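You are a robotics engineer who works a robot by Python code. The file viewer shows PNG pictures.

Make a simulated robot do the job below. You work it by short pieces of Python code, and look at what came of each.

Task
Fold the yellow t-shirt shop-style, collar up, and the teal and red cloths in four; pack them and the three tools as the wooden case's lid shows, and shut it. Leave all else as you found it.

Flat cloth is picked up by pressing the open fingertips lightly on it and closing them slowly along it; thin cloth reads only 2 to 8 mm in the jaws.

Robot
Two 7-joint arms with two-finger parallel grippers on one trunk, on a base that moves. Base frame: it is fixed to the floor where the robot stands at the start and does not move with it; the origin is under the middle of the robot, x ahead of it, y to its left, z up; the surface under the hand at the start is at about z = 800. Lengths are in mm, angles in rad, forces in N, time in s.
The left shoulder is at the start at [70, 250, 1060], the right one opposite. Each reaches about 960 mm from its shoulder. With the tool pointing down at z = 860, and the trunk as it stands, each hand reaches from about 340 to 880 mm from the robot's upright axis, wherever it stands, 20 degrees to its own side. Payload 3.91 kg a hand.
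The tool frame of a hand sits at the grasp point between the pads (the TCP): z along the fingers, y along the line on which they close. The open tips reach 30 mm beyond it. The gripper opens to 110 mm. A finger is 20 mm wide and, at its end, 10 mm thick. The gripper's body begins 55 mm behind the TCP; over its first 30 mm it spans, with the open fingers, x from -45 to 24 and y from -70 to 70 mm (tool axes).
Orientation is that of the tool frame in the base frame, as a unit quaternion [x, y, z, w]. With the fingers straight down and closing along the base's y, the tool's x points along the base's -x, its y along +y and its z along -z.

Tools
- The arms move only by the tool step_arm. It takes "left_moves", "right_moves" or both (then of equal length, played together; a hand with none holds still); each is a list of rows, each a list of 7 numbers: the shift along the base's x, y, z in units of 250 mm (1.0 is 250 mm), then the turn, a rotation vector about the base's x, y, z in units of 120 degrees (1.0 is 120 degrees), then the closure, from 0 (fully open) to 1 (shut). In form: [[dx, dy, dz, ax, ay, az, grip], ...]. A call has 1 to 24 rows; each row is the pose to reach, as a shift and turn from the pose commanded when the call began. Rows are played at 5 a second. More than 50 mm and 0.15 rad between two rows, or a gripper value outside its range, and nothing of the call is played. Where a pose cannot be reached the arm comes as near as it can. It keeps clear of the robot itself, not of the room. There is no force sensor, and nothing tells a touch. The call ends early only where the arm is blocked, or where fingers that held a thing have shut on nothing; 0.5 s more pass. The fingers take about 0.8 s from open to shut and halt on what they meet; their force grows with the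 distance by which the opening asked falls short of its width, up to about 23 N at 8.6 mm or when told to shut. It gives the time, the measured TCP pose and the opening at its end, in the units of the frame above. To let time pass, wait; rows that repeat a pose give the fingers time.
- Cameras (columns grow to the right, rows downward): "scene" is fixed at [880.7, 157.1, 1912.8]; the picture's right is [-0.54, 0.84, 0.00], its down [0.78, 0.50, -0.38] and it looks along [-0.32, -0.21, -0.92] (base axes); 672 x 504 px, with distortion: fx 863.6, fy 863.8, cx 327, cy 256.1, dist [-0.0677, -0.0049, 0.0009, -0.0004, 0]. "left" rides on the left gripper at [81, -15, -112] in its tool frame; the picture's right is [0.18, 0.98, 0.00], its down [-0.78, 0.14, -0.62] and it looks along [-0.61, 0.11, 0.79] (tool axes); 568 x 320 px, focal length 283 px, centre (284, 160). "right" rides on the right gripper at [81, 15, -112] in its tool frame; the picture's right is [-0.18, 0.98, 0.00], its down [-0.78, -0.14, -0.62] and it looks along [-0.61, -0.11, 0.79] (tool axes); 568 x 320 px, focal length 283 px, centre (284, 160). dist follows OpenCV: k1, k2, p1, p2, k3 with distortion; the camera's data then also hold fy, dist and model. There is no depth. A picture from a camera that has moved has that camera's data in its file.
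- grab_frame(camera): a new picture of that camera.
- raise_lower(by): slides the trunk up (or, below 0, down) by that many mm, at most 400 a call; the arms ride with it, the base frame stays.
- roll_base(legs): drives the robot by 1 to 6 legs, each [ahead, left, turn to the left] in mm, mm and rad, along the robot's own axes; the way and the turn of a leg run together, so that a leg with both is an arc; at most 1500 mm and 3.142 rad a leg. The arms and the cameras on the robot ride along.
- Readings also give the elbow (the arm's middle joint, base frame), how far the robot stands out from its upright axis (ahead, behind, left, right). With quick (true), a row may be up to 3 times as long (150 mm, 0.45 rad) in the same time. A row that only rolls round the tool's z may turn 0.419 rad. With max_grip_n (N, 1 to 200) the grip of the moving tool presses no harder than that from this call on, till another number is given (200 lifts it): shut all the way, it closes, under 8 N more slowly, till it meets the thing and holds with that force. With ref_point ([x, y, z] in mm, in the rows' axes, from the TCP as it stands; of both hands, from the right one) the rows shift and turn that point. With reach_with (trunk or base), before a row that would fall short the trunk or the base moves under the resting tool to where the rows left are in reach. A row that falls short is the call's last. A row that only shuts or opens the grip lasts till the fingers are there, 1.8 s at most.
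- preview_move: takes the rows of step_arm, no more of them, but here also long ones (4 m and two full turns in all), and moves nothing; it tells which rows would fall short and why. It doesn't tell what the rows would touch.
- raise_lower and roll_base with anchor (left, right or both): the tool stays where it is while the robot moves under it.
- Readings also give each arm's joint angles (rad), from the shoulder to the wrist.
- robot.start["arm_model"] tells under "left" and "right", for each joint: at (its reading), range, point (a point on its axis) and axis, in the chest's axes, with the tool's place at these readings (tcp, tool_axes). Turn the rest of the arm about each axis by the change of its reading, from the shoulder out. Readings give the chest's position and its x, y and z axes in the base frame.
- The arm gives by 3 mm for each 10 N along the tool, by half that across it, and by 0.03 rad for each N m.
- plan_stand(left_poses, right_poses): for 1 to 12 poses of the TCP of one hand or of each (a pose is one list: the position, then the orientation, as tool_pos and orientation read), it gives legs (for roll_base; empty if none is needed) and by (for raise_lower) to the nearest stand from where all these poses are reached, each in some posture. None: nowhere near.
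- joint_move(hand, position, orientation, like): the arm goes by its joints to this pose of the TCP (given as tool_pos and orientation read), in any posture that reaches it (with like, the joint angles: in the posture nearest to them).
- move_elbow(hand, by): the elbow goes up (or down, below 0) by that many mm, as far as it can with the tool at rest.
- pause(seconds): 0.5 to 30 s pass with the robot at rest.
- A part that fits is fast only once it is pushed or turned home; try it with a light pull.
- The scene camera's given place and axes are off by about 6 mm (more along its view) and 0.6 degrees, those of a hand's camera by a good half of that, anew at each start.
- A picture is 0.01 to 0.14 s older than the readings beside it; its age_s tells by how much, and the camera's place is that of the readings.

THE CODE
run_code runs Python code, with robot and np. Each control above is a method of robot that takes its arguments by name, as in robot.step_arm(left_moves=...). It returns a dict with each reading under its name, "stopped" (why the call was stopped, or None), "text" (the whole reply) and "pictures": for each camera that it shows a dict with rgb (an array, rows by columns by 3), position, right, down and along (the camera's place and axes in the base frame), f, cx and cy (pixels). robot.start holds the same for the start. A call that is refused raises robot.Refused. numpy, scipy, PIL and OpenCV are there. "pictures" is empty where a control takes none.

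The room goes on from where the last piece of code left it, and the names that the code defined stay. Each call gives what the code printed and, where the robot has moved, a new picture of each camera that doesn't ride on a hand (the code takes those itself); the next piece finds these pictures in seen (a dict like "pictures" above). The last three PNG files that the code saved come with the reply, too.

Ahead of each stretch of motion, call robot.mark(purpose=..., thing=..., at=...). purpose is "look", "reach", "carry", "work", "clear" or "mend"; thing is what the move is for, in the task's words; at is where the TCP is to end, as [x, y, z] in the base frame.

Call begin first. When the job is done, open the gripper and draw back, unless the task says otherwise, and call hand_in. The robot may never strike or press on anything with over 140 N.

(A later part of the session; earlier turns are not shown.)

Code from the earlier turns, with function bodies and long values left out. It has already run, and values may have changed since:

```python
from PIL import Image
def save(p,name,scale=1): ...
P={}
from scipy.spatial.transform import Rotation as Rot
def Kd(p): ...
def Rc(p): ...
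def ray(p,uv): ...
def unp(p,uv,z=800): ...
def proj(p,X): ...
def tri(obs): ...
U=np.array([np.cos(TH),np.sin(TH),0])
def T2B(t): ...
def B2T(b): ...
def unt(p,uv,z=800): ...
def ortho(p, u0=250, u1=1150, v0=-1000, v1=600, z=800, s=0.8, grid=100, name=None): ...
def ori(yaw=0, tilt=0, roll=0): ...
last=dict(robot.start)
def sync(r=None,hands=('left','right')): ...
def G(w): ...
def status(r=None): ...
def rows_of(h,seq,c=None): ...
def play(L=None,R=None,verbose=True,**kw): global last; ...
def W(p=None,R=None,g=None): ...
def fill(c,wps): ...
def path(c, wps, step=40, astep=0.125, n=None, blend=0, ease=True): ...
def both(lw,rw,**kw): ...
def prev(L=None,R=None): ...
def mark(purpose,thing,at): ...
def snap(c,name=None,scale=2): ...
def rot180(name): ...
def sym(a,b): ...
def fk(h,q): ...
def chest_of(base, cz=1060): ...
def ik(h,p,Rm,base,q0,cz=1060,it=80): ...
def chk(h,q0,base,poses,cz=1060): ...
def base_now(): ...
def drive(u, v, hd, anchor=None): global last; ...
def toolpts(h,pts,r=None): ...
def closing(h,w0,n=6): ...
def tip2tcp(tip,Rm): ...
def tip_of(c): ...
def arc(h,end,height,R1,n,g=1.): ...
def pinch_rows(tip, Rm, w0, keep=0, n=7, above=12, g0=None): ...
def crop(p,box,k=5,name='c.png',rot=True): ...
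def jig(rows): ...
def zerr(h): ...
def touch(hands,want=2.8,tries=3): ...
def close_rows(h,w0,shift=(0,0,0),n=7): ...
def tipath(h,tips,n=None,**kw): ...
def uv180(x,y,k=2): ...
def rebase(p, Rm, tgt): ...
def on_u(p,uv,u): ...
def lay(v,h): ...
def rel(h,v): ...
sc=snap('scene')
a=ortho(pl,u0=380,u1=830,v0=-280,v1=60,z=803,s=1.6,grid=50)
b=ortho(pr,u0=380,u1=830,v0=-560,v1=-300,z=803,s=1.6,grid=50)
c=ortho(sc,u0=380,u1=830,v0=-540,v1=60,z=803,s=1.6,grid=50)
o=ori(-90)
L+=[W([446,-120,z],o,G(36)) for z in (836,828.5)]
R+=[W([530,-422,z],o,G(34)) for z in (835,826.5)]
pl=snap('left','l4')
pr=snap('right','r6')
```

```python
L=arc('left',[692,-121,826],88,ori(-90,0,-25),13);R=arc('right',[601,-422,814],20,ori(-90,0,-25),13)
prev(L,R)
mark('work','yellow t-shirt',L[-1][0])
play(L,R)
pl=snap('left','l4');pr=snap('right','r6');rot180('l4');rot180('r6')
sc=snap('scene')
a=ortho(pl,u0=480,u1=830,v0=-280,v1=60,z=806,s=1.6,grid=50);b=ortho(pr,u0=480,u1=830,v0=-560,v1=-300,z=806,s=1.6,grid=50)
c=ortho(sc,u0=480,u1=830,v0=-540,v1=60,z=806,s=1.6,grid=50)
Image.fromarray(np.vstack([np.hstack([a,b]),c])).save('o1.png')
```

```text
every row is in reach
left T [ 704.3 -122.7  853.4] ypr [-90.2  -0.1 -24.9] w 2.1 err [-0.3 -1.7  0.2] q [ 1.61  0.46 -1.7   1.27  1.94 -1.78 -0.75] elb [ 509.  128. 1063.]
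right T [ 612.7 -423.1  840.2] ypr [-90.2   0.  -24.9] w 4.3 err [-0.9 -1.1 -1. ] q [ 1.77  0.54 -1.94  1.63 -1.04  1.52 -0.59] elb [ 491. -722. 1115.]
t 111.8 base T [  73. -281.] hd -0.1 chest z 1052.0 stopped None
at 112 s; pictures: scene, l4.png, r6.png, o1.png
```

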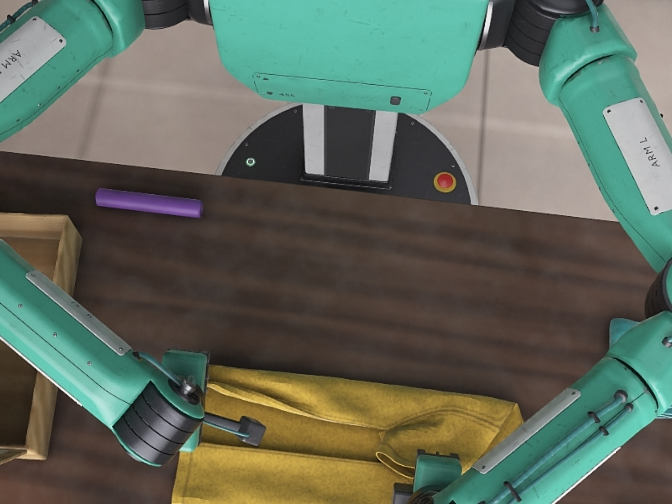

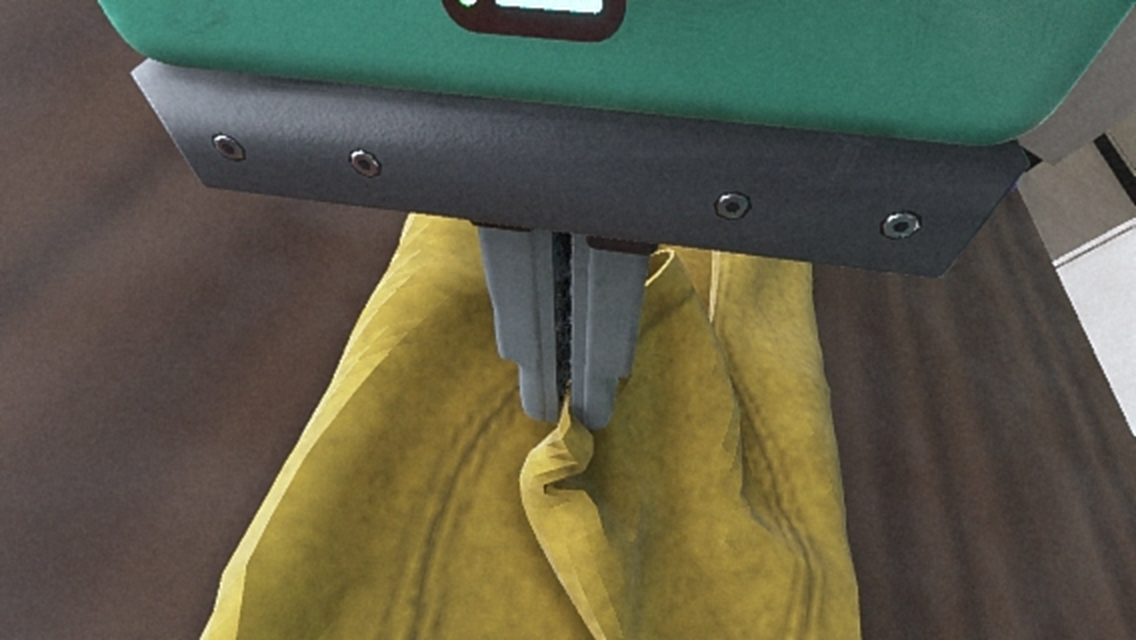

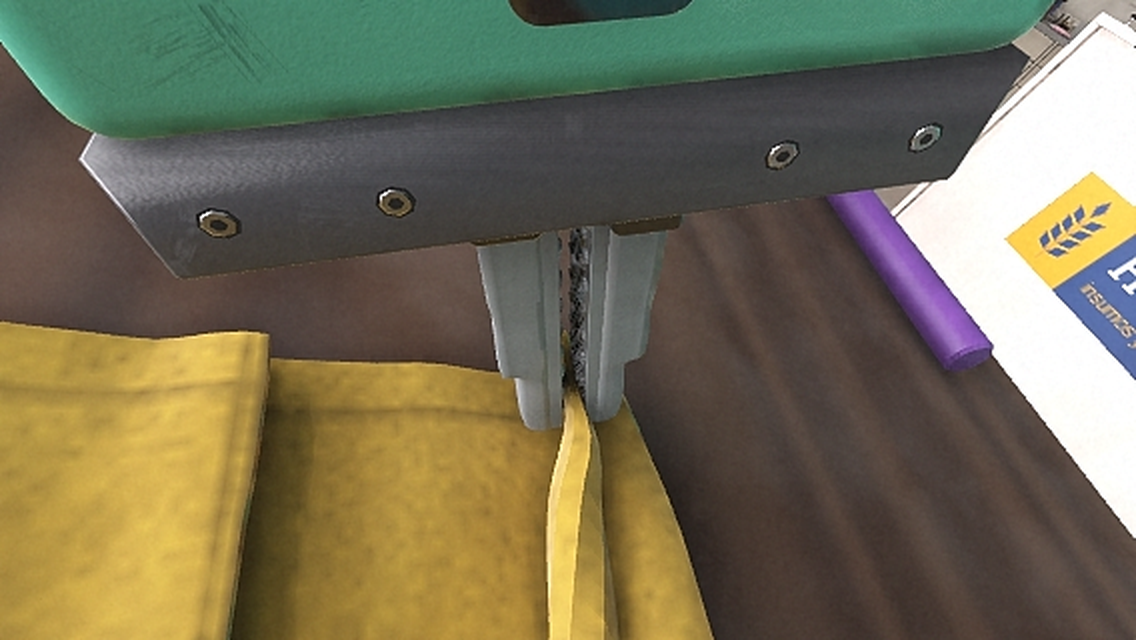

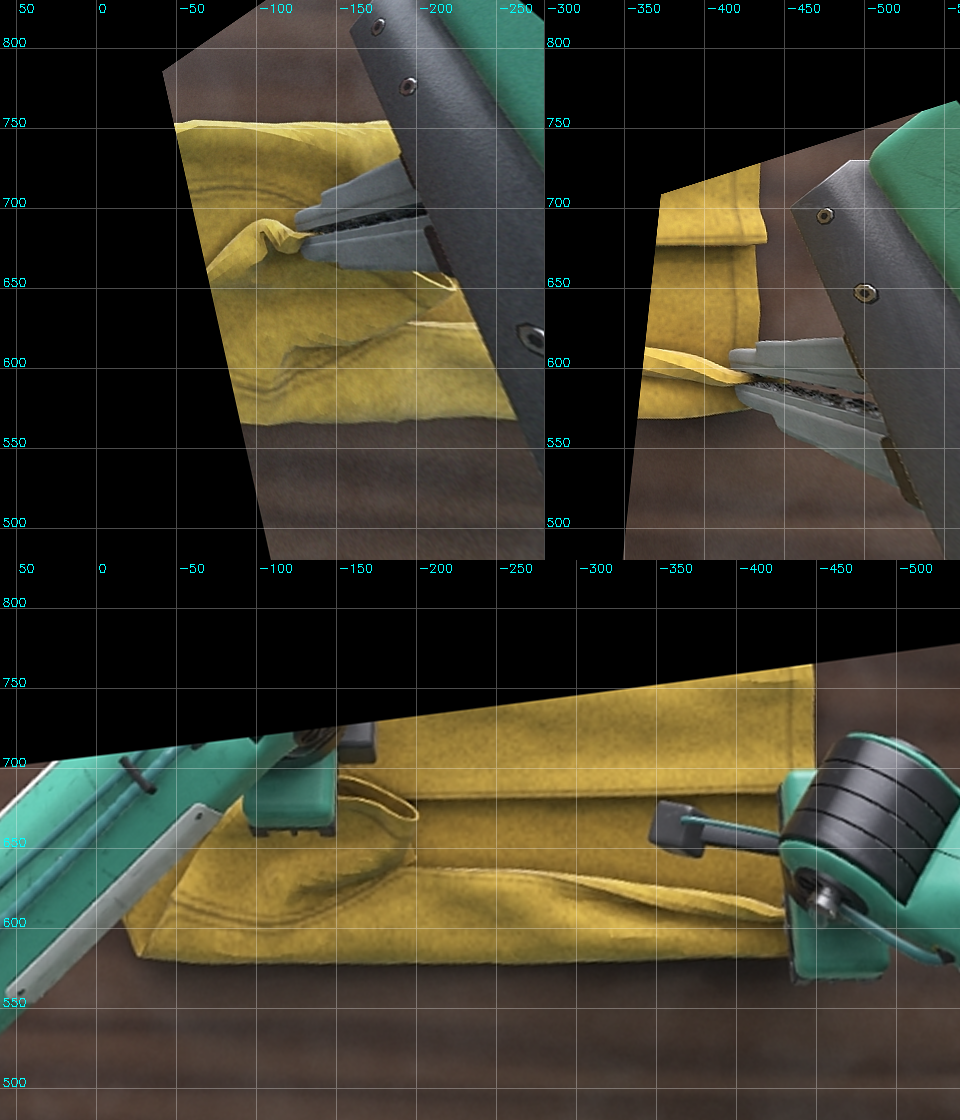

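```python
def tiprows(t): return [(tip2tcp(a,o),o,g) for a,o,g in t]
oo=lambda r: ori(-90,0,r)
L=tiprows([([700,-121,825],oo(-25),1.),([704,-121,824],oo(-25),1.),([704,-121,824],oo(-20),G(18)),([704,-121,823],oo(-13),G(38)),([708,-121,820],oo(-6),G(44)),([720,-121,818],oo(0),G(40)),([733,-121,818],oo(0),G(36)),([744,-121,819],oo(0),G(32)),([748,-121,840],oo(0),G(32)),([740,-110,875],oo(0),G(36)),([715,-90,905],oo(0),G(40))])
R=tiprows([([607,-422,814],oo(-25),1.),([610,-422,813],oo(-25),1.),([610,-422,814],oo(-20),G(18)),([610,-422,813],oo(-13),G(36)),([613,-422,809],oo(-6),G(42)),([624,-422,805],oo(0),G(38)),([636,-422,804.5],oo(0),G(32)),([646,-422,805],oo(0),G(28)),([648,-422,828],oo(0),G(28)),([650,-422,865],oo(0),G(34)),([655,-415,905],oo(0),G(40))])
mark('clear','yellow t-shirt',R[-1][0])
play(L,R)
pl=snap('left','l4');pr=snap('right','r6');rot180('l4');rot180('r6')
sc=snap('scene')
a=ortho(pl,u0=480,u1=830,v0=-280,v1=60,z=808,s=1.6,grid=50);b=ortho(pr,u0=480,u1=830,v0=-560,v1=-300,z=808,s=1.6,grid=50)
c=ortho(sc,u0=480,u1=830,v0=-540,v1=60,z=808,s=1.6,grid=50)
Image.fromarray(np.vstack([np.hstack([a,b]),c])).save('o1.png')
```

```text
left T [714.4 -90.9 935.2] ypr [-90.2  -0.2   0.1] w 39.5 err [-0.6 -0.9  0.2] q [ 1.76  0.64 -1.65  1.56  1.71 -1.61 -0.65] elb [ 470.  190. 1112.]
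right T [ 653.8 -415.9  935.2] ypr [-90.   -0.3   0.1] w 40.3 err [-1.2 -0.9  0.2] q [ 1.97  0.57 -1.91  1.75 -1.26  1.4  -0.48] elb [ 465. -734. 1182.]
t 114.6 base T [  73. -281.] hd -0.1 chest z 1051.3 stopped None
at 115 s; pictures: scene, l4.png, r6.png, o1.png
```

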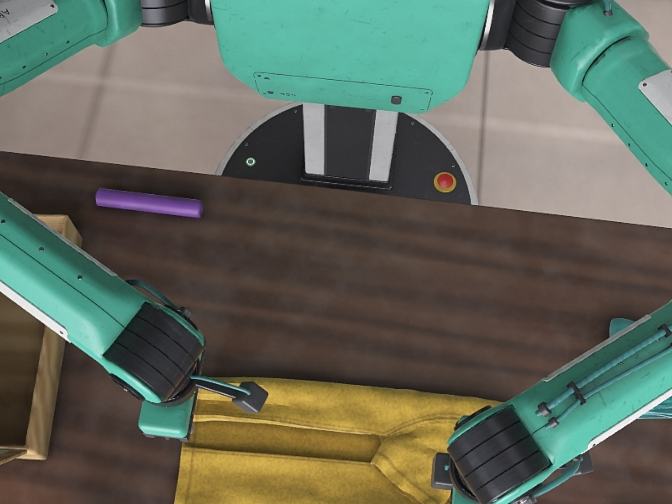

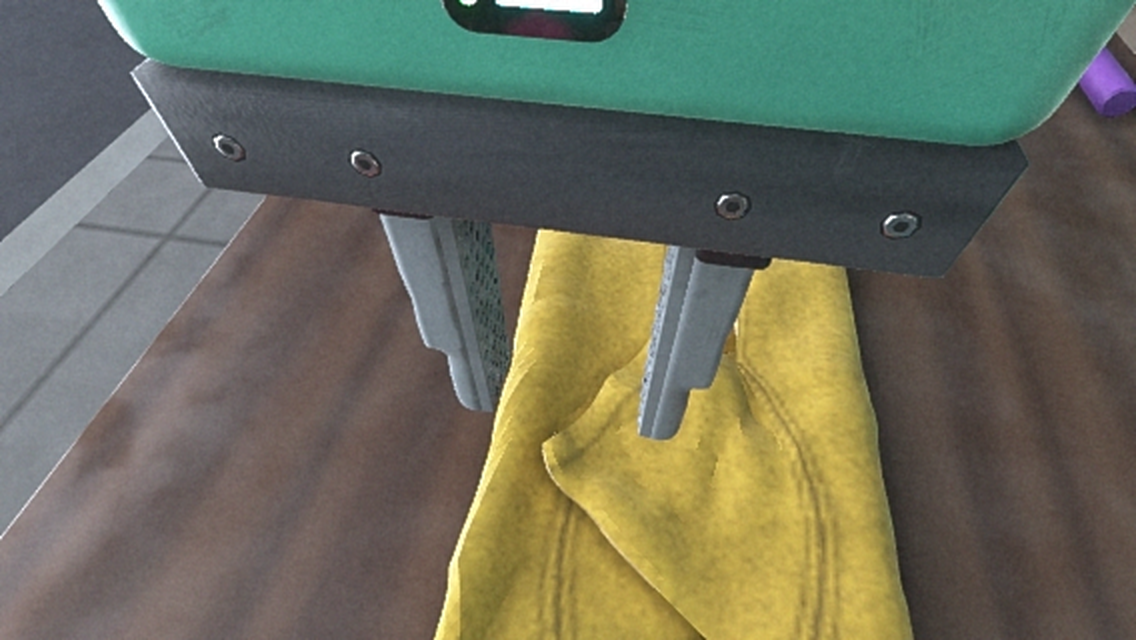

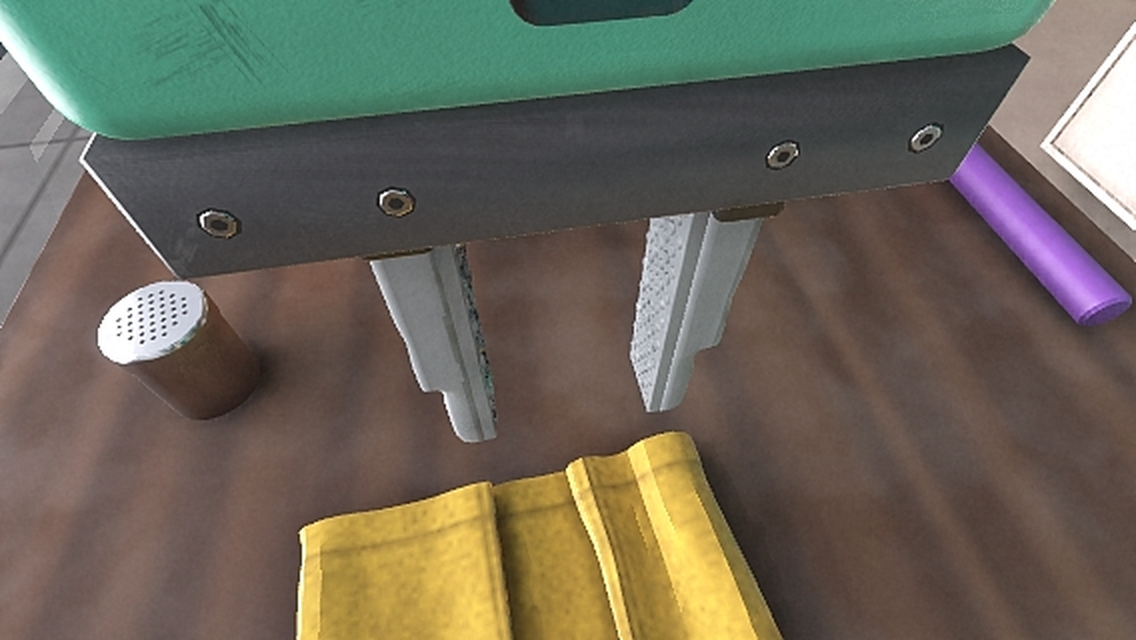

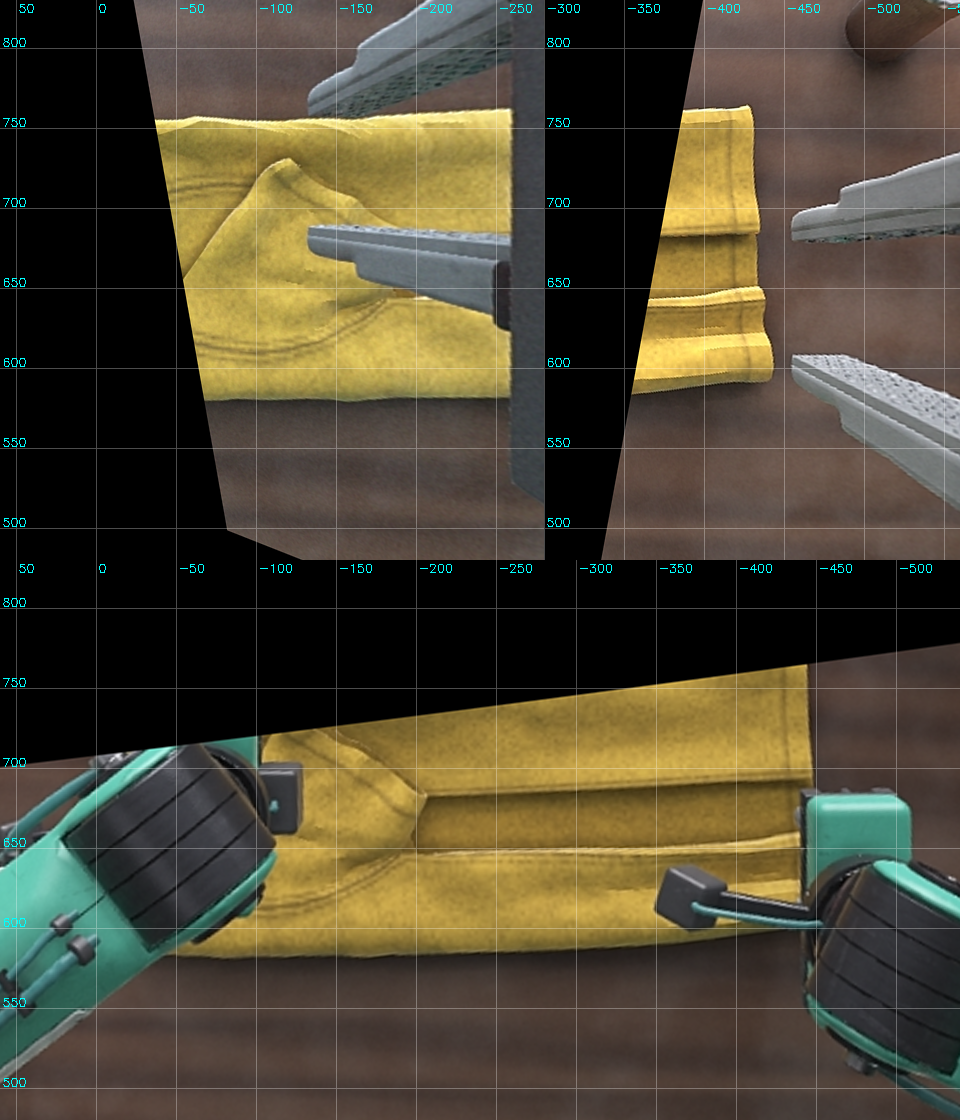

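```python
def ru(a,Rm): return Rot.from_rotvec(U*np.radians(a))*Rm
def chk2(h,q0,base,poses,cz=1055):
    q=q0;out=[]
    for p,o in poses:
        q,e,a,el=ik(h,p,o,base,q,cz)
        c,Rb=chest_of(base,cz);pts=fk(h,q)[2];wr=B2T(c+Rb@pts[5])
        print(h,np.round(p),'q',q.round(2),'err',round(e),round(a,2),'elb',el.round(0),'wr',wr.round(0));out.append((el,wr))
    return out
def segd(a,b,c,d):
    t=np.linspace(0,1,30)[:,None];A=a+(b-a)*t;B=c+(d-c)*t
    return np.linalg.norm(A[:,None]-B[None],axis=2).min()
oF=ori(-180,8);oN=ori(0,8)
for tgt in [(73,-281,0),(110,-250,0),(110,-260,-8)]:
    print(tgt)
    A=chk2('left',last['left_joint angles'],tgt,[([745,-250,930],ori(-135,4)),([748,-415,830],ru(3,oF)),([748,-230,980],ru(-10,oF)),([745,-40,860],ru(-25,oF))])
    B=chk2('right',last['right_joint angles'],tgt,[([620,-420,930],ori(-45,4)),([606,-420,830],ru(3,oN)),([603,-230,980],ru(-10,oN)),([600,-40,860],ru(-25,oN))])
    print([round(segd(*a,*b)) for a,b in zip(A,B)])
```

```text
(73, -281, 0)
left [ 745 -250  930] q [ 1.68  0.27 -1.59  1.25  1.74 -1.6  -1.37] err 0 0.0 elb [ 533.   56. 1101.] wr [ 754. -241. 1120.]
left [ 748 -415  830] q [ 1.54 -0.25 -1.65  0.64  1.69 -1.63 -2.24] err 0 0.0 elb [ 527. -149. 1042.] wr [ 774. -425. 1018.]
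left [ 748 -230  980] q [ 1.68  0.31 -1.47  1.19  1.84 -1.69 -2.23] err 0 0.0 elb [ 529.   73. 1103.] wr [ 774. -197. 1165.]
left [745 -40 860] q [ 1.43  0.74 -1.41  1.33  1.9  -1.5  -2.6 ] err 0 0.0 elb [ 451.  225. 1016.] wr [ 772.   40. 1030.]
right [ 620 -420  930] q [ 1.95  0.61 -1.88  1.89 -1.36  1.43 -1.14] err 0 0.0 elb [ 461. -745. 1176.] wr [ 611. -411. 1120.]
right [ 606 -420  830] q [ 1.78  0.68 -1.94  2.01 -1.64  1.21 -1.8 ] err 0 0.0 elb [ 462. -767. 1118.] wr [ 579. -430. 1018.]
right [ 603 -230  980] q [ 1.98  0.12 -1.76  1.64 -1.32  1.57 -1.7 ] err 0 0.0 elb [ 512. -559. 1214.] wr [ 577. -197. 1165.]
right [600 -40 860] q [ 1.56 -0.38 -1.65  0.91 -1.75  1.91 -1.8 ] err 74 0.11 elb [ 509. -363. 1053.] wr [ 631.  -14. 1030.]
[223, 149, 148, 117]
(110, -250, 0)
left [ 745 -250  930] q [ 1.69  0.25 -1.59  1.36  1.75 -1.59 -1.25] err 0 0.0 elb [ 571.   81. 1103.] wr [ 754. -240. 1120.]
left [ 748 -415  830] q [ 1.54 -0.26 -1.65  0.76  1.69 -1.62 -2.12] err 0 0.0 elb [ 564. -121. 1043.] wr [ 774. -425. 1018.]
left [ 748 -230  980] q [ 1.68  0.31 -1.46  1.32  1.85 -1.66 -2.11] err 0 0.0 elb [ 567.  103. 1102.] wr [ 775. -197. 1165.]
left [745 -40 860] q [ 1.41  0.77 -1.4   1.5   1.88 -1.45 -2.47] err 0 0.0 elb [ 479.  266. 1013.] wr [ 772.   40. 1030.]
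right [ 620 -420  930] q [ 1.98  0.72 -1.89  2.03 -1.37  1.43 -1.11] err 0 0.0 elb [ 471. -749. 1176.] wr [ 611. -411. 1120.]
right [ 606 -420  830] q [ 1.81  0.79 -1.96  2.14 -1.68  1.21 -1.78] err 0 0.0 elb [ 471. -770. 1118.] wr [ 579. -430. 1018.]
right [ 603 -230  980] q [ 2.01  0.2  -1.75  1.81 -1.31  1.56 -1.62] err 0 0.0 elb [ 541. -562. 1222.] wr [ 577. -197. 1165.]
right [600 -40 860] q [ 1.69 -0.38 -1.78  1.16 -1.52  1.81 -1.65] err 15 0.02 elb [ 544. -333. 1096.] wr [ 586.   30. 1032.]
[223, 163, 164, 121]
(110, -260, -8)
left [ 745 -250  930] q [ 1.7   0.48 -1.6   1.53  1.75 -1.58 -1.17] err 0 0.0 elb [ 596.   94. 1103.] wr [ 754. -241. 1120.]
left [ 748 -415  830] q [ 1.55  0.01 -1.65  1.03  1.7  -1.6  -1.98] err 0 0.0 elb [ 610.  -94. 1046.] wr [ 775. -425. 1018.]
left [ 748 -230  980] q [ 1.69  0.54 -1.47  1.48  1.86 -1.65 -2.04] err 0 0.0 elb [ 589.  117. 1100.] wr [ 775. -197. 1165.]
left [745 -40 860] q [ 1.41  1.02 -1.42  1.62  1.91 -1.41 -2.46] err 0 0.0 elb [ 484.  274. 1023.] wr [ 772.   40. 1030.]
right [ 620 -420  930] q [ 1.94  0.51 -1.84  1.9  -1.35  1.42 -1.16] err 0 0.0 elb [ 454. -741. 1181.] wr [ 611. -411. 1120.]
right [ 606 -420  830] q [ 1.77  0.57 -1.91  2.02 -1.64  1.2  -1.83] err 0 0.0 elb [ 456. -764. 1118.] wr [ 579. -430. 1018.]
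right [ 603 -230  980] q [ 1.99  0.02 -1.72  1.67 -1.32  1.56 -1.7 ] err 0 0.0 elb [ 511. -558. 1217.] wr [ 577. -197. 1165.]
right [600 -40 860] q [ 1.52 -0.38 -1.6   1.02 -1.8   1.96 -1.76] err 122 0.19 elb [ 530. -402. 1039.] wr [ 660.  -55. 1026.]
[223, 177, 171, 144]
at 115 s; pictures: none, as the robot has not moved
```

```python
for tgt in [(100,-90,0),(100,-120,0)]:
    A=chk2('left',last['left_joint angles'],tgt,[([745,-250,930],ori(-135,4)),([748,-140,930],ru(-10,oF)),([745,-40,860],ru(-25,oF))])
    B=chk2('right',last['right_joint angles'],tgt,[([620,-420,930],ori(-45,4)),([603,-140,930],ru(-10,oN)),([600,-40,860],ru(-25,oN))])
    print([round(segd(*a,*b)) for a,b in zip(A,B)])
gF=ru(2.5,oF);gN=ru(2.5,oN)
L,R=both([([750,-260,935],ori(-150,5)),([747,-414,885],gF,G(42))],[([610,-420,920],ori(-20,6)),([609,-420,885],gN,G(42))],step=40,astep=.13,blend=30)
print(len(L));prev(L,R)
```

```text
left [ 745 -250  930] q [ 1.68 -0.16 -1.58  0.91  1.75 -1.6  -1.28] err 0 0.0 elb [ 561.   75. 1100.] wr [ 754. -240. 1120.]
left [ 748 -140  930] q [ 1.62  0.15 -1.49  1.18  1.79 -1.59 -2.1 ] err 0 0.0 elb [ 570.  199. 1077.] wr [ 775. -107. 1115.]
left [745 -40 860] q [ 1.43  0.47 -1.42  1.41  1.81 -1.38 -2.27] err 0 0.0 elb [ 535.  324. 1008.] wr [ 772.   40. 1030.]
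right [ 620 -420  930] q [ 2.03  1.08 -1.96  2.01 -1.44  1.51 -1.47] err 0 0.0 elb [ 360. -683. 1140.] wr [ 611. -411. 1120.]
right [ 603 -140  930] q [ 1.96  0.37 -1.85  1.94 -1.42  1.49 -1.65] err 0 0.0 elb [ 525. -465. 1198.] wr [ 577. -107. 1115.]
right [600 -40 860] q [ 1.87 -0.04 -1.95  1.65 -1.41  1.61 -1.58] err 0 0.0 elb [ 555. -304. 1167.] wr [ 574.   40. 1031.]
[223, 165, 152]
left [ 745 -250  930] q [ 1.68 -0.08 -1.58  1.01  1.75 -1.59 -1.26] err 0 0.0 elb [ 567.   78. 1101.] wr [ 754. -241. 1120.]
left [ 748 -140  930] q [ 1.62  0.22 -1.49  1.24  1.79 -1.6  -2.11] err 0 0.0 elb [ 566.  197. 1076.] wr [ 775. -107. 1115.]
left [745 -40 860] q [ 1.43  0.53 -1.41  1.44  1.82 -1.39 -2.3 ] err 0 0.0 elb [ 524.  315. 1008.] wr [ 772.   40. 1030.]
right [ 620 -420  930] q [ 2.02  1.01 -1.95  2.02 -1.42  1.49 -1.4 ] err 0 0.0 elb [ 380. -699. 1148.] wr [ 611. -411. 1120.]
right [ 603 -140  930] q [ 1.95  0.29 -1.83  1.88 -1.4   1.5  -1.62] err 0 0.0 elb [ 534. -466. 1198.] wr [ 577. -107. 1115.]
right [600 -40 860] q [ 1.86 -0.11 -1.94  1.57 -1.4   1.62 -1.58] err 0 0.0 elb [ 553. -306. 1163.] wr [ 574.   40. 1031.]
[223, 164, 148]
14
every row is in reach
at 115 s; pictures: scene
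```

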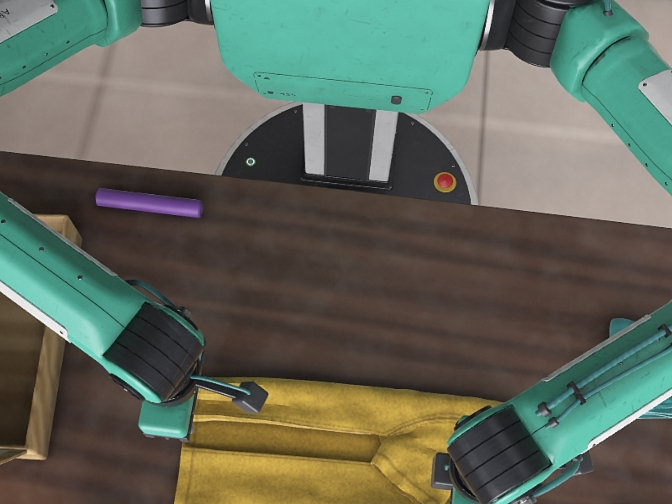

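```python
mark('reach','yellow t-shirt',[609,-420,885])
play(L,R)
pl=snap('left','l4');pr=snap('right','r6');rot180('l4');rot180('r6')
a=ortho(pl,u0=560,u1=830,v0=-540,v1=-300,z=806,s=2.6,grid=50);b=ortho(pr,u0=560,u1=830,v0=-540,v1=-300,z=806,s=2.6,grid=50)
Image.fromarray(np.hstack([a,b])).save('o1.png')
```

```text
left T [ 746.6 -415.6  885.1] ypr [-179.6    8.2   -2.6] w 42.6 err [-0.4 -1.6  0.1] q [ 1.62 -0.22 -1.59  0.69  1.71 -1.7  -2.21] elb [ 528. -141. 1070.]
right T [ 607.8 -421.7  885.1] ypr [-0.4  8.   2.7] w 40.3 err [-1.2 -1.7  0.1] q [ 1.87  0.69 -1.87  2.01 -1.53  1.3  -1.83] elb [ 452. -772. 1142.]
t 117.9 base T [  73. -281.] hd -0.1 chest z 1051.8 stopped None
at 118 s; pictures: scene, l4.png, r6.png, o1.png
```

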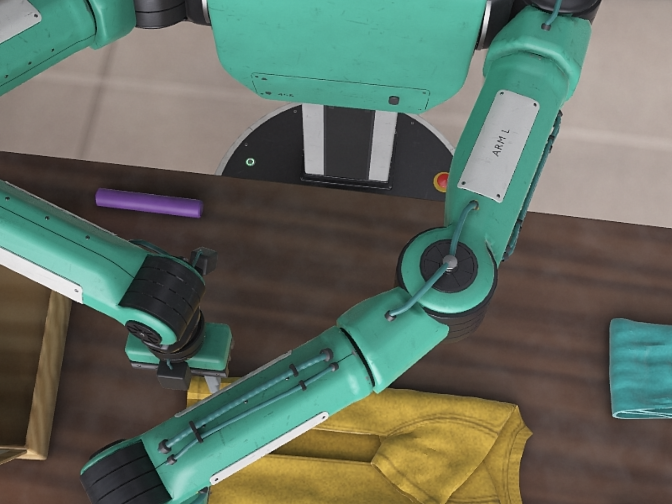

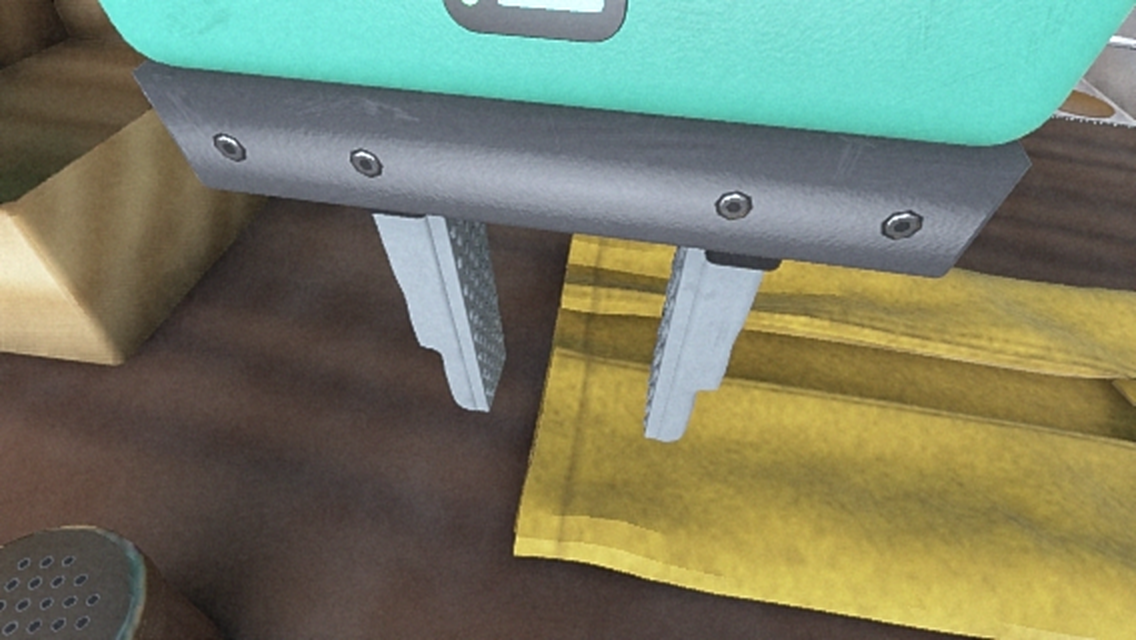

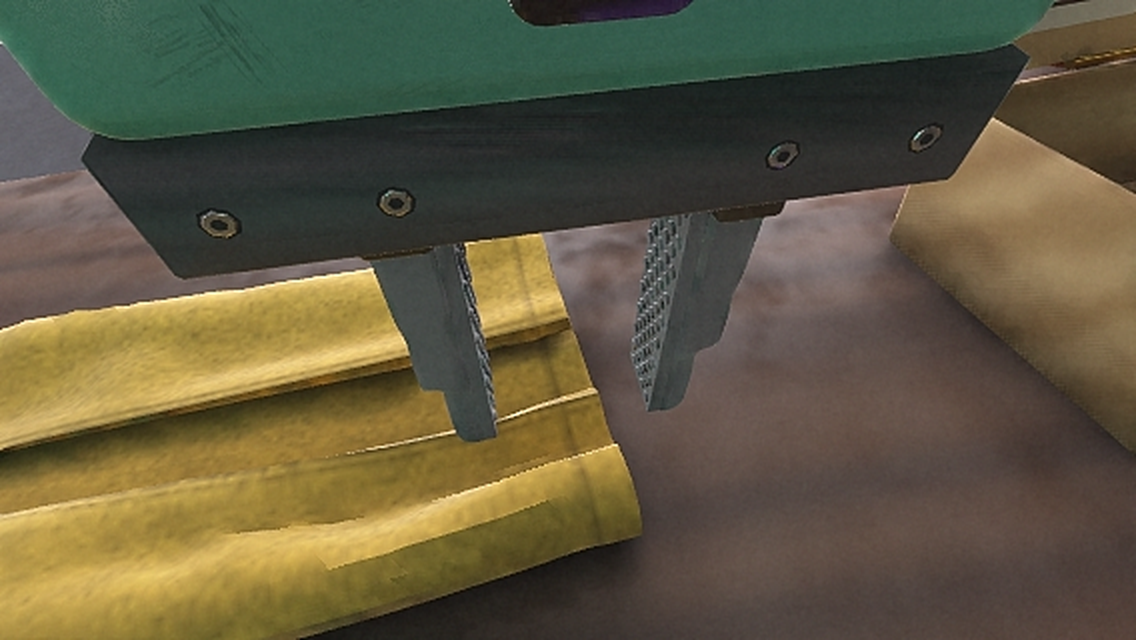

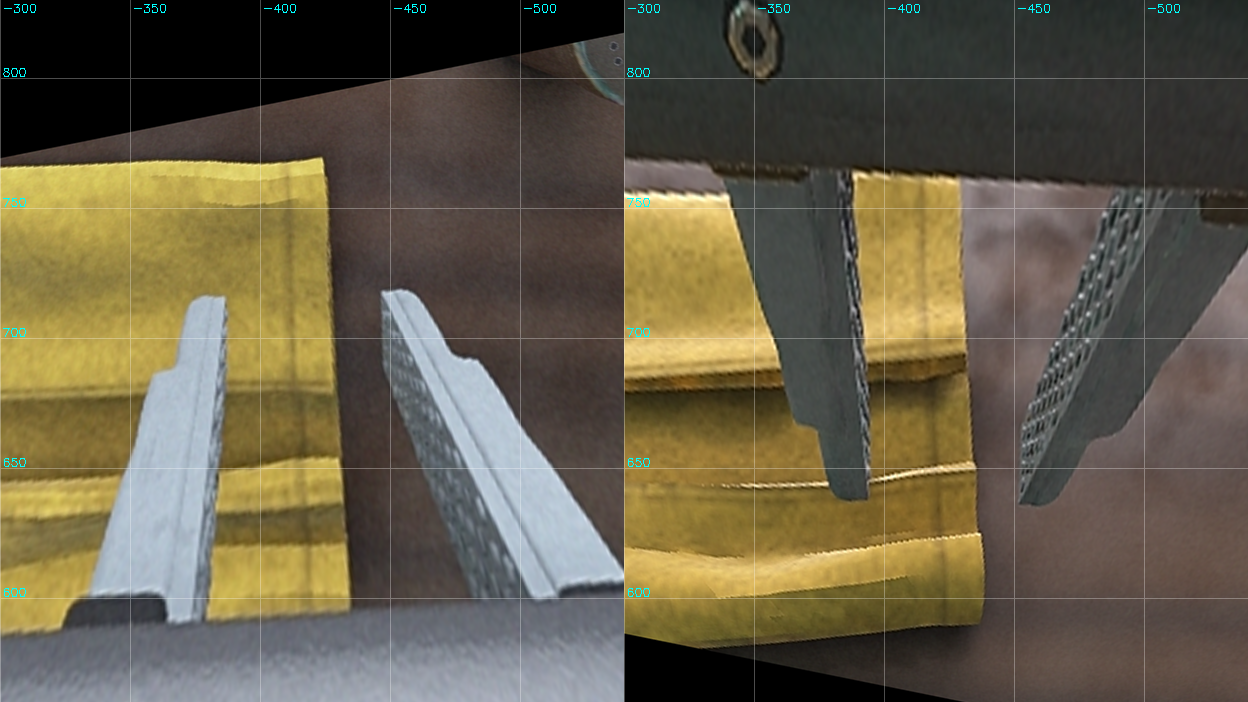

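```python
mark('reach','yellow t-shirt',tip2tcp([612,-418,798],gN))
L=tiprows([([746,-407,z],gF,G(42)) for z in (835,815,805,799.5)]);R=tiprows([([612,-418,z],gN,G(42)) for z in (835,815,804,798)])
play(L,R,verbose=False);touch(['left','right'])
pl=snap('left','l5');rot180('l5')
mark('work','yellow t-shirt',tip2tcp([612,-403,798],gN))
play(close_rows('left',42,(0,15,0)),close_rows('right',42,(0,15,0)))
pl=snap('left','l4');pr=snap('right','r6');rot180('l4');rot180('r6')
```

```text
touch {'left': (830.8, np.float64(2.8)), 'right': (829.0, np.float64(2.6))}
left T [ 749.7 -397.3  831.5] ypr [-179.6    7.7   -2.4] w 7.8 err [-0.5 -4.   3.5] q [ 1.55 -0.17 -1.64  0.75  1.68 -1.62 -2.21] elb [ 533. -121. 1043.]
right T [ 607.1 -407.3  830. ] ypr [-0.2  8.1  2.6] w 7.7 err [-0.7 -3.   3.6] q [ 1.78  0.64 -1.91  2.   -1.64  1.23 -1.78] elb [ 469. -757. 1113.]
t 121.6 base T [  73. -281.] hd -0.1 chest z 1051.5 stopped None
at 122 s; pictures: scene, l5.png, l4.png, r6.png
```

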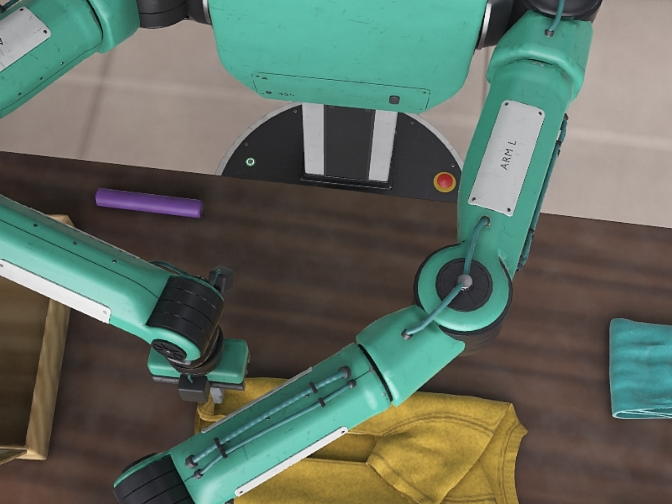

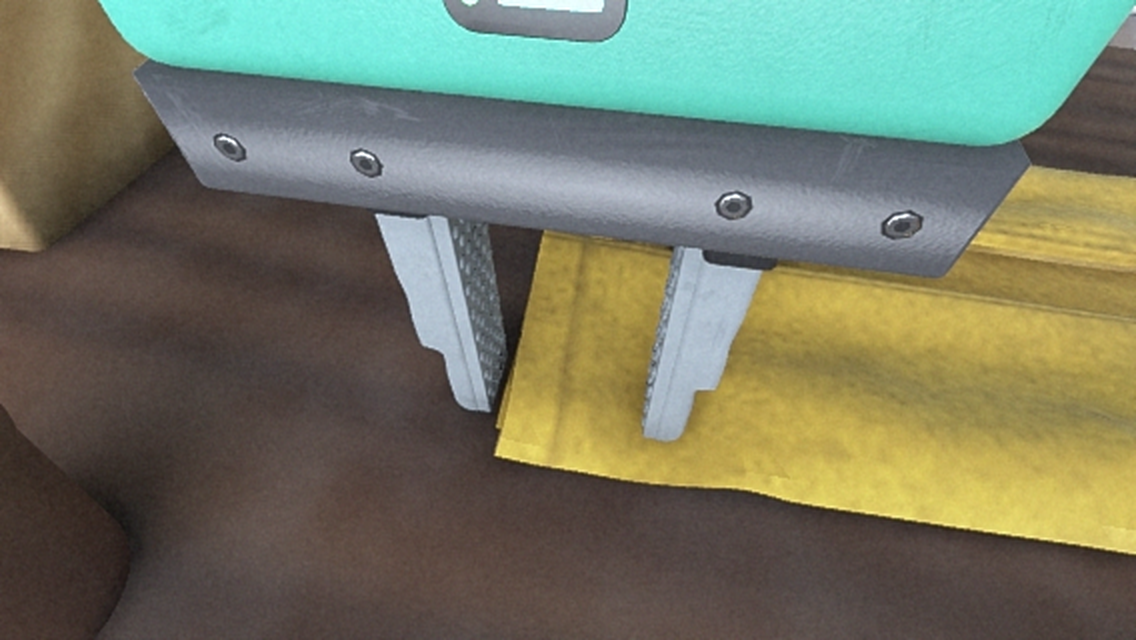

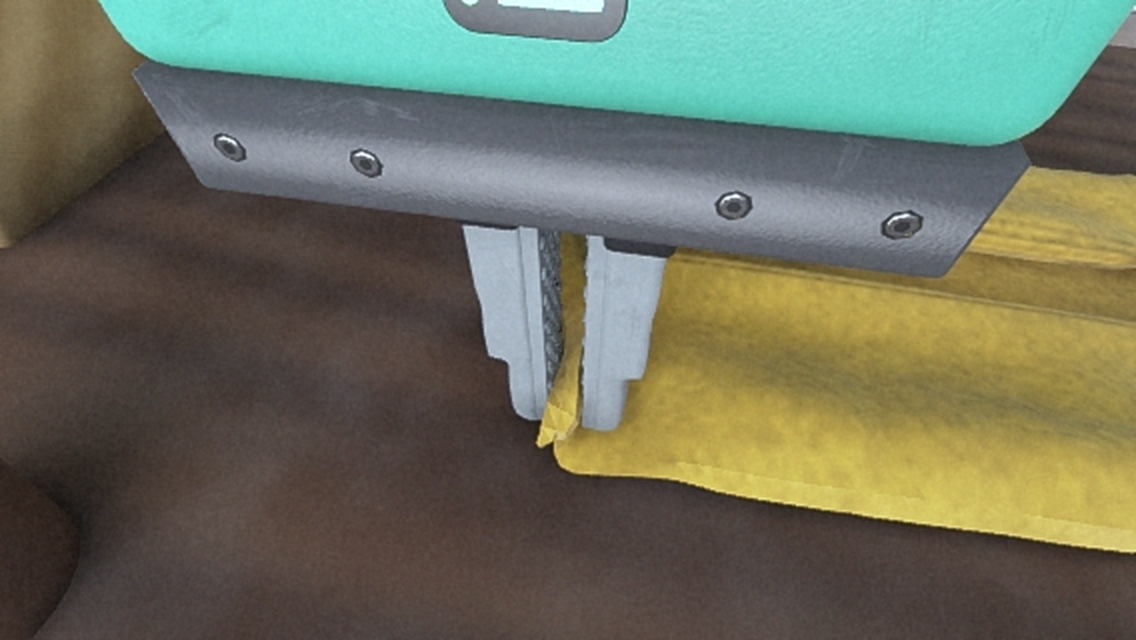

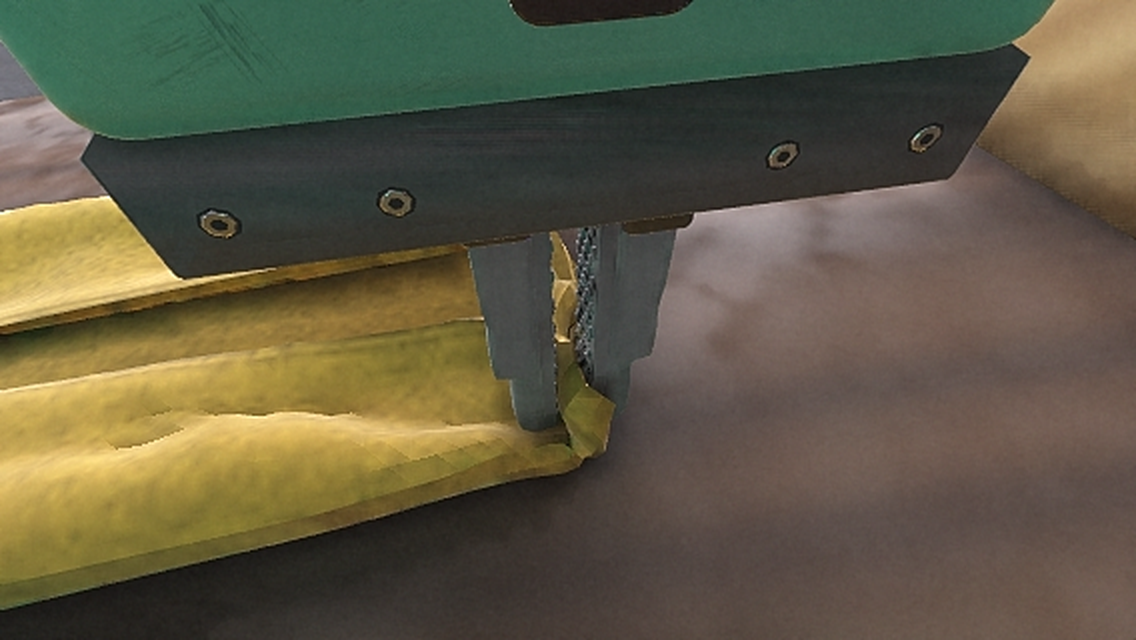

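```python
mark('work','yellow t-shirt',[607,-135,955])
L=tipath('left',[([746,-380,860],ru(0,oF),1.),([744,-305,925],ru(-8,oF),1.)],step=32,blend=20)
R=tipath('right',[([611,-388,860],ru(0,oN),1.),([608,-308,925],ru(-8,oN),1.)],n=len(L),blend=20)
ok=play(L,R)
sc=snap('scene','sa',1.5)
if ok and min(last['left_gripper_width'],last['right_gripper_width'])>2:
    b=base_now();drive(b[0],b[1]+170,b[2])
pl=snap('left','l4');pr=snap('right','r6');rot180('l4');rot180('r6')
```

```text
left T [ 748.6 -302.9  954.1] ypr [179.    8.2   8.1] w 5.1 err [ 0.4 -2.  -0.3] q [ 1.68  0.16 -1.5   1.09  1.82 -1.66 -2.18] elb [ 539.    9. 1096.]
right T [ 603.1 -305.9  954.3] ypr [ 1.1  7.8 -7.9] w 4.5 err [-0.7 -2.1 -0.1] q [ 1.98  0.31 -1.8   1.82 -1.37  1.51 -1.71] elb [ 499. -638. 1202.]
t 123.5 base T [  73. -281.] hd -0.1 chest z 1051.9 stopped None
left T [ 748.2 -131.8  955. ] ypr [179.1   8.1   8.1] w 5.1 err [0. 0. 0.] q [ 1.68  0.16 -1.5   1.09  1.82 -1.66 -2.18] elb [ 538.  179. 1096.]
right T [ 603.1 -135.6  954.5] ypr [ 1.3  7.8 -7.9] w 4.5 err [0. 0. 0.] q [ 1.98  0.31 -1.8   1.81 -1.37  1.51 -1.71] elb [ 500. -469. 1202.]
t 125.6 base T [  74. -114.] hd -0.2 chest z 1051.9 stopped None
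at 126 s; pictures: scene, sa.png, l4.png, r6.png
```

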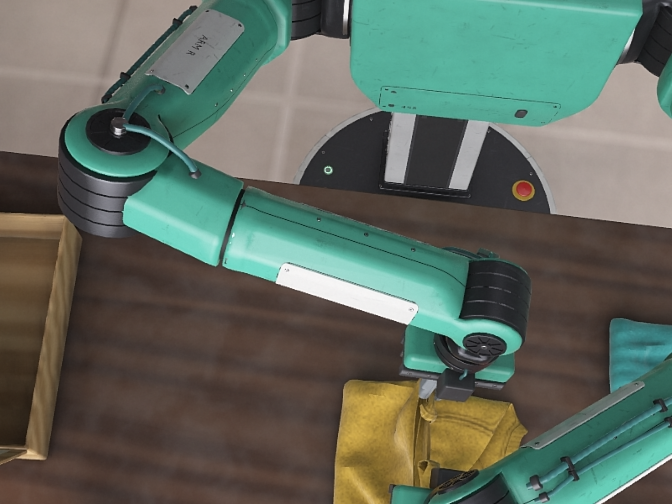

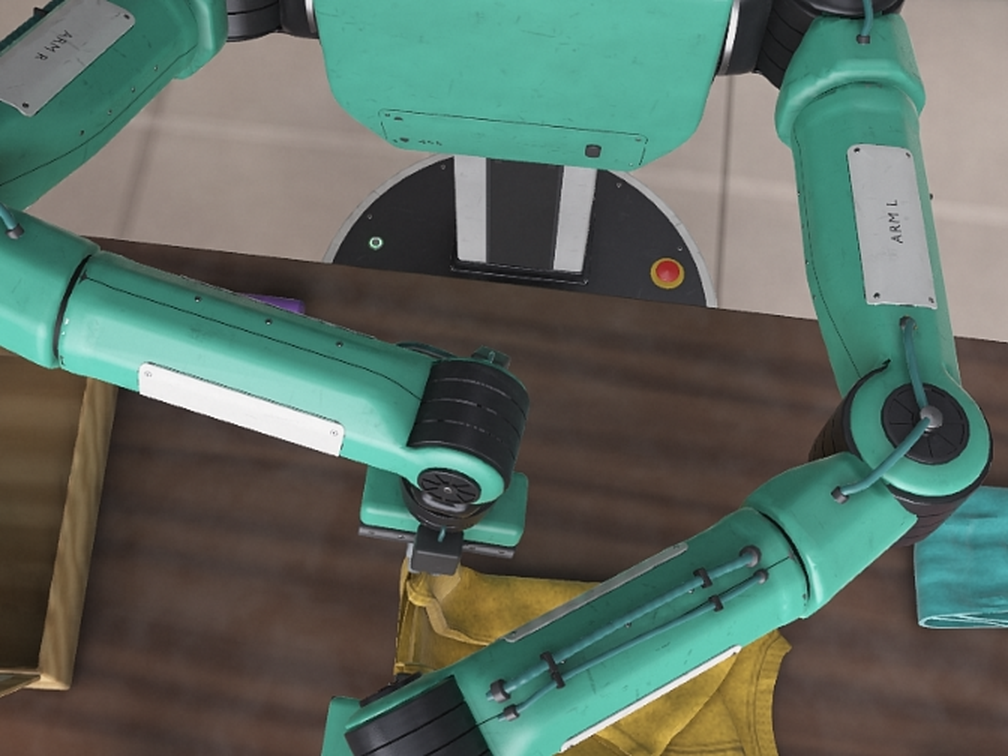

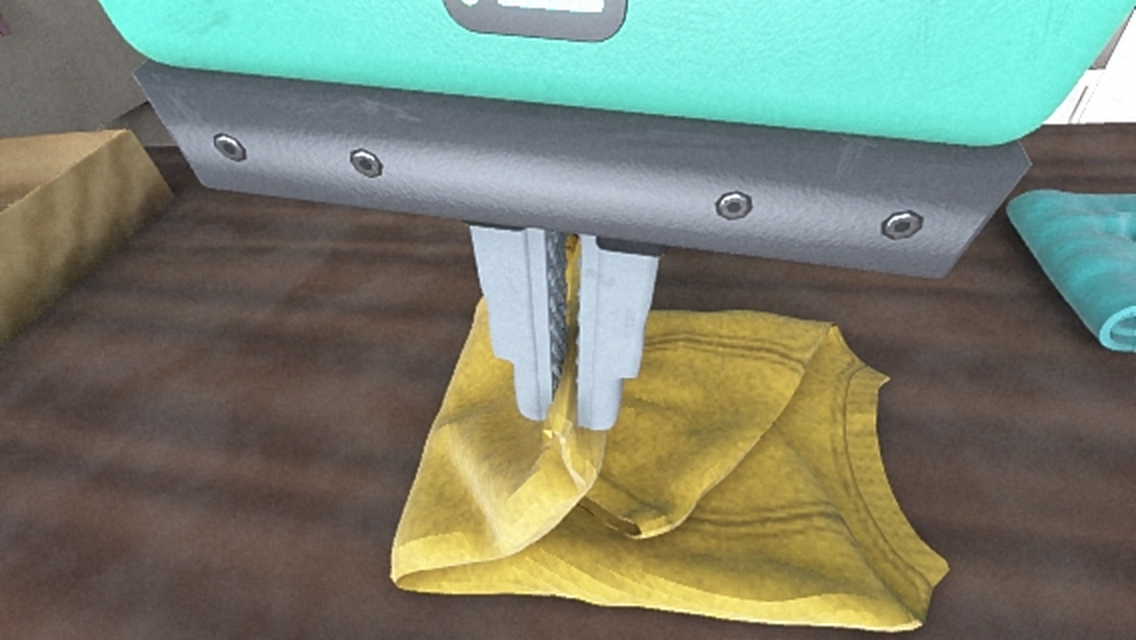

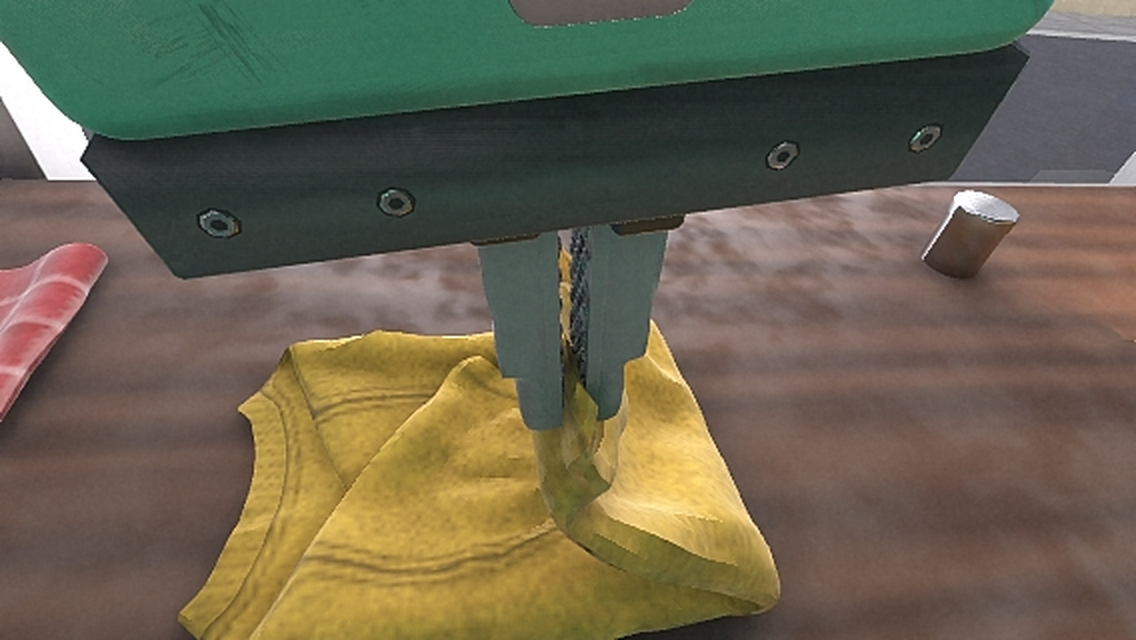

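```python
mark('work','yellow t-shirt',[600,-40,860])
L=tipath('left',[([741,-85,882],ru(-18,oF),1.),([739,-50,832],ru(-25,oF),1.)],n=6,blend=15)
R=tipath('right',[([604,-86,882],ru(-18,oN),1.),([601,-52,832],ru(-25,oN),1.)],n=6,blend=15)
prev(L,R);play(L,R)
pl=snap('left','l4');pr=snap('right','r6');rot180('l4');rot180('r6')
sc=snap('scene')
a=ortho(pl,u0=520,u1=820,v0=-280,v1=60,z=808,s=1.4,grid=50);b=ortho(pr,u0=520,u1=820,v0=-280,v1=60,z=808,s=1.4,grid=50)
c=ortho(sc,u0=520,u1=820,v0=-280,v1=60,z=808,s=1.4,grid=50)
Image.fromarray(np.hstack([a,b,c])).save('o1.png')
```

```text
every row is in reach
left T [742.5 -37.2 858.7] ypr [176.7   7.2  25.3] w 5.0 err [-0.7  0.3 -0.2] q [ 1.44  0.48 -1.41  1.34  1.83 -1.41 -2.35] elb [ 503.  304. 1010.]
right T [597.2 -39.9 858.8] ypr [  3.4   7.5 -25.1] w 4.5 err [ 0.3 -0.5 -0.1] q [ 1.86 -0.1  -1.94  1.53 -1.42  1.63 -1.63] elb [ 525. -308. 1158.]
t 127.3 base T [  74. -115.] hd -0.2 chest z 1052.1 stopped None
at 128 s; pictures: scene, l4.png, r6.png, o1.png
```

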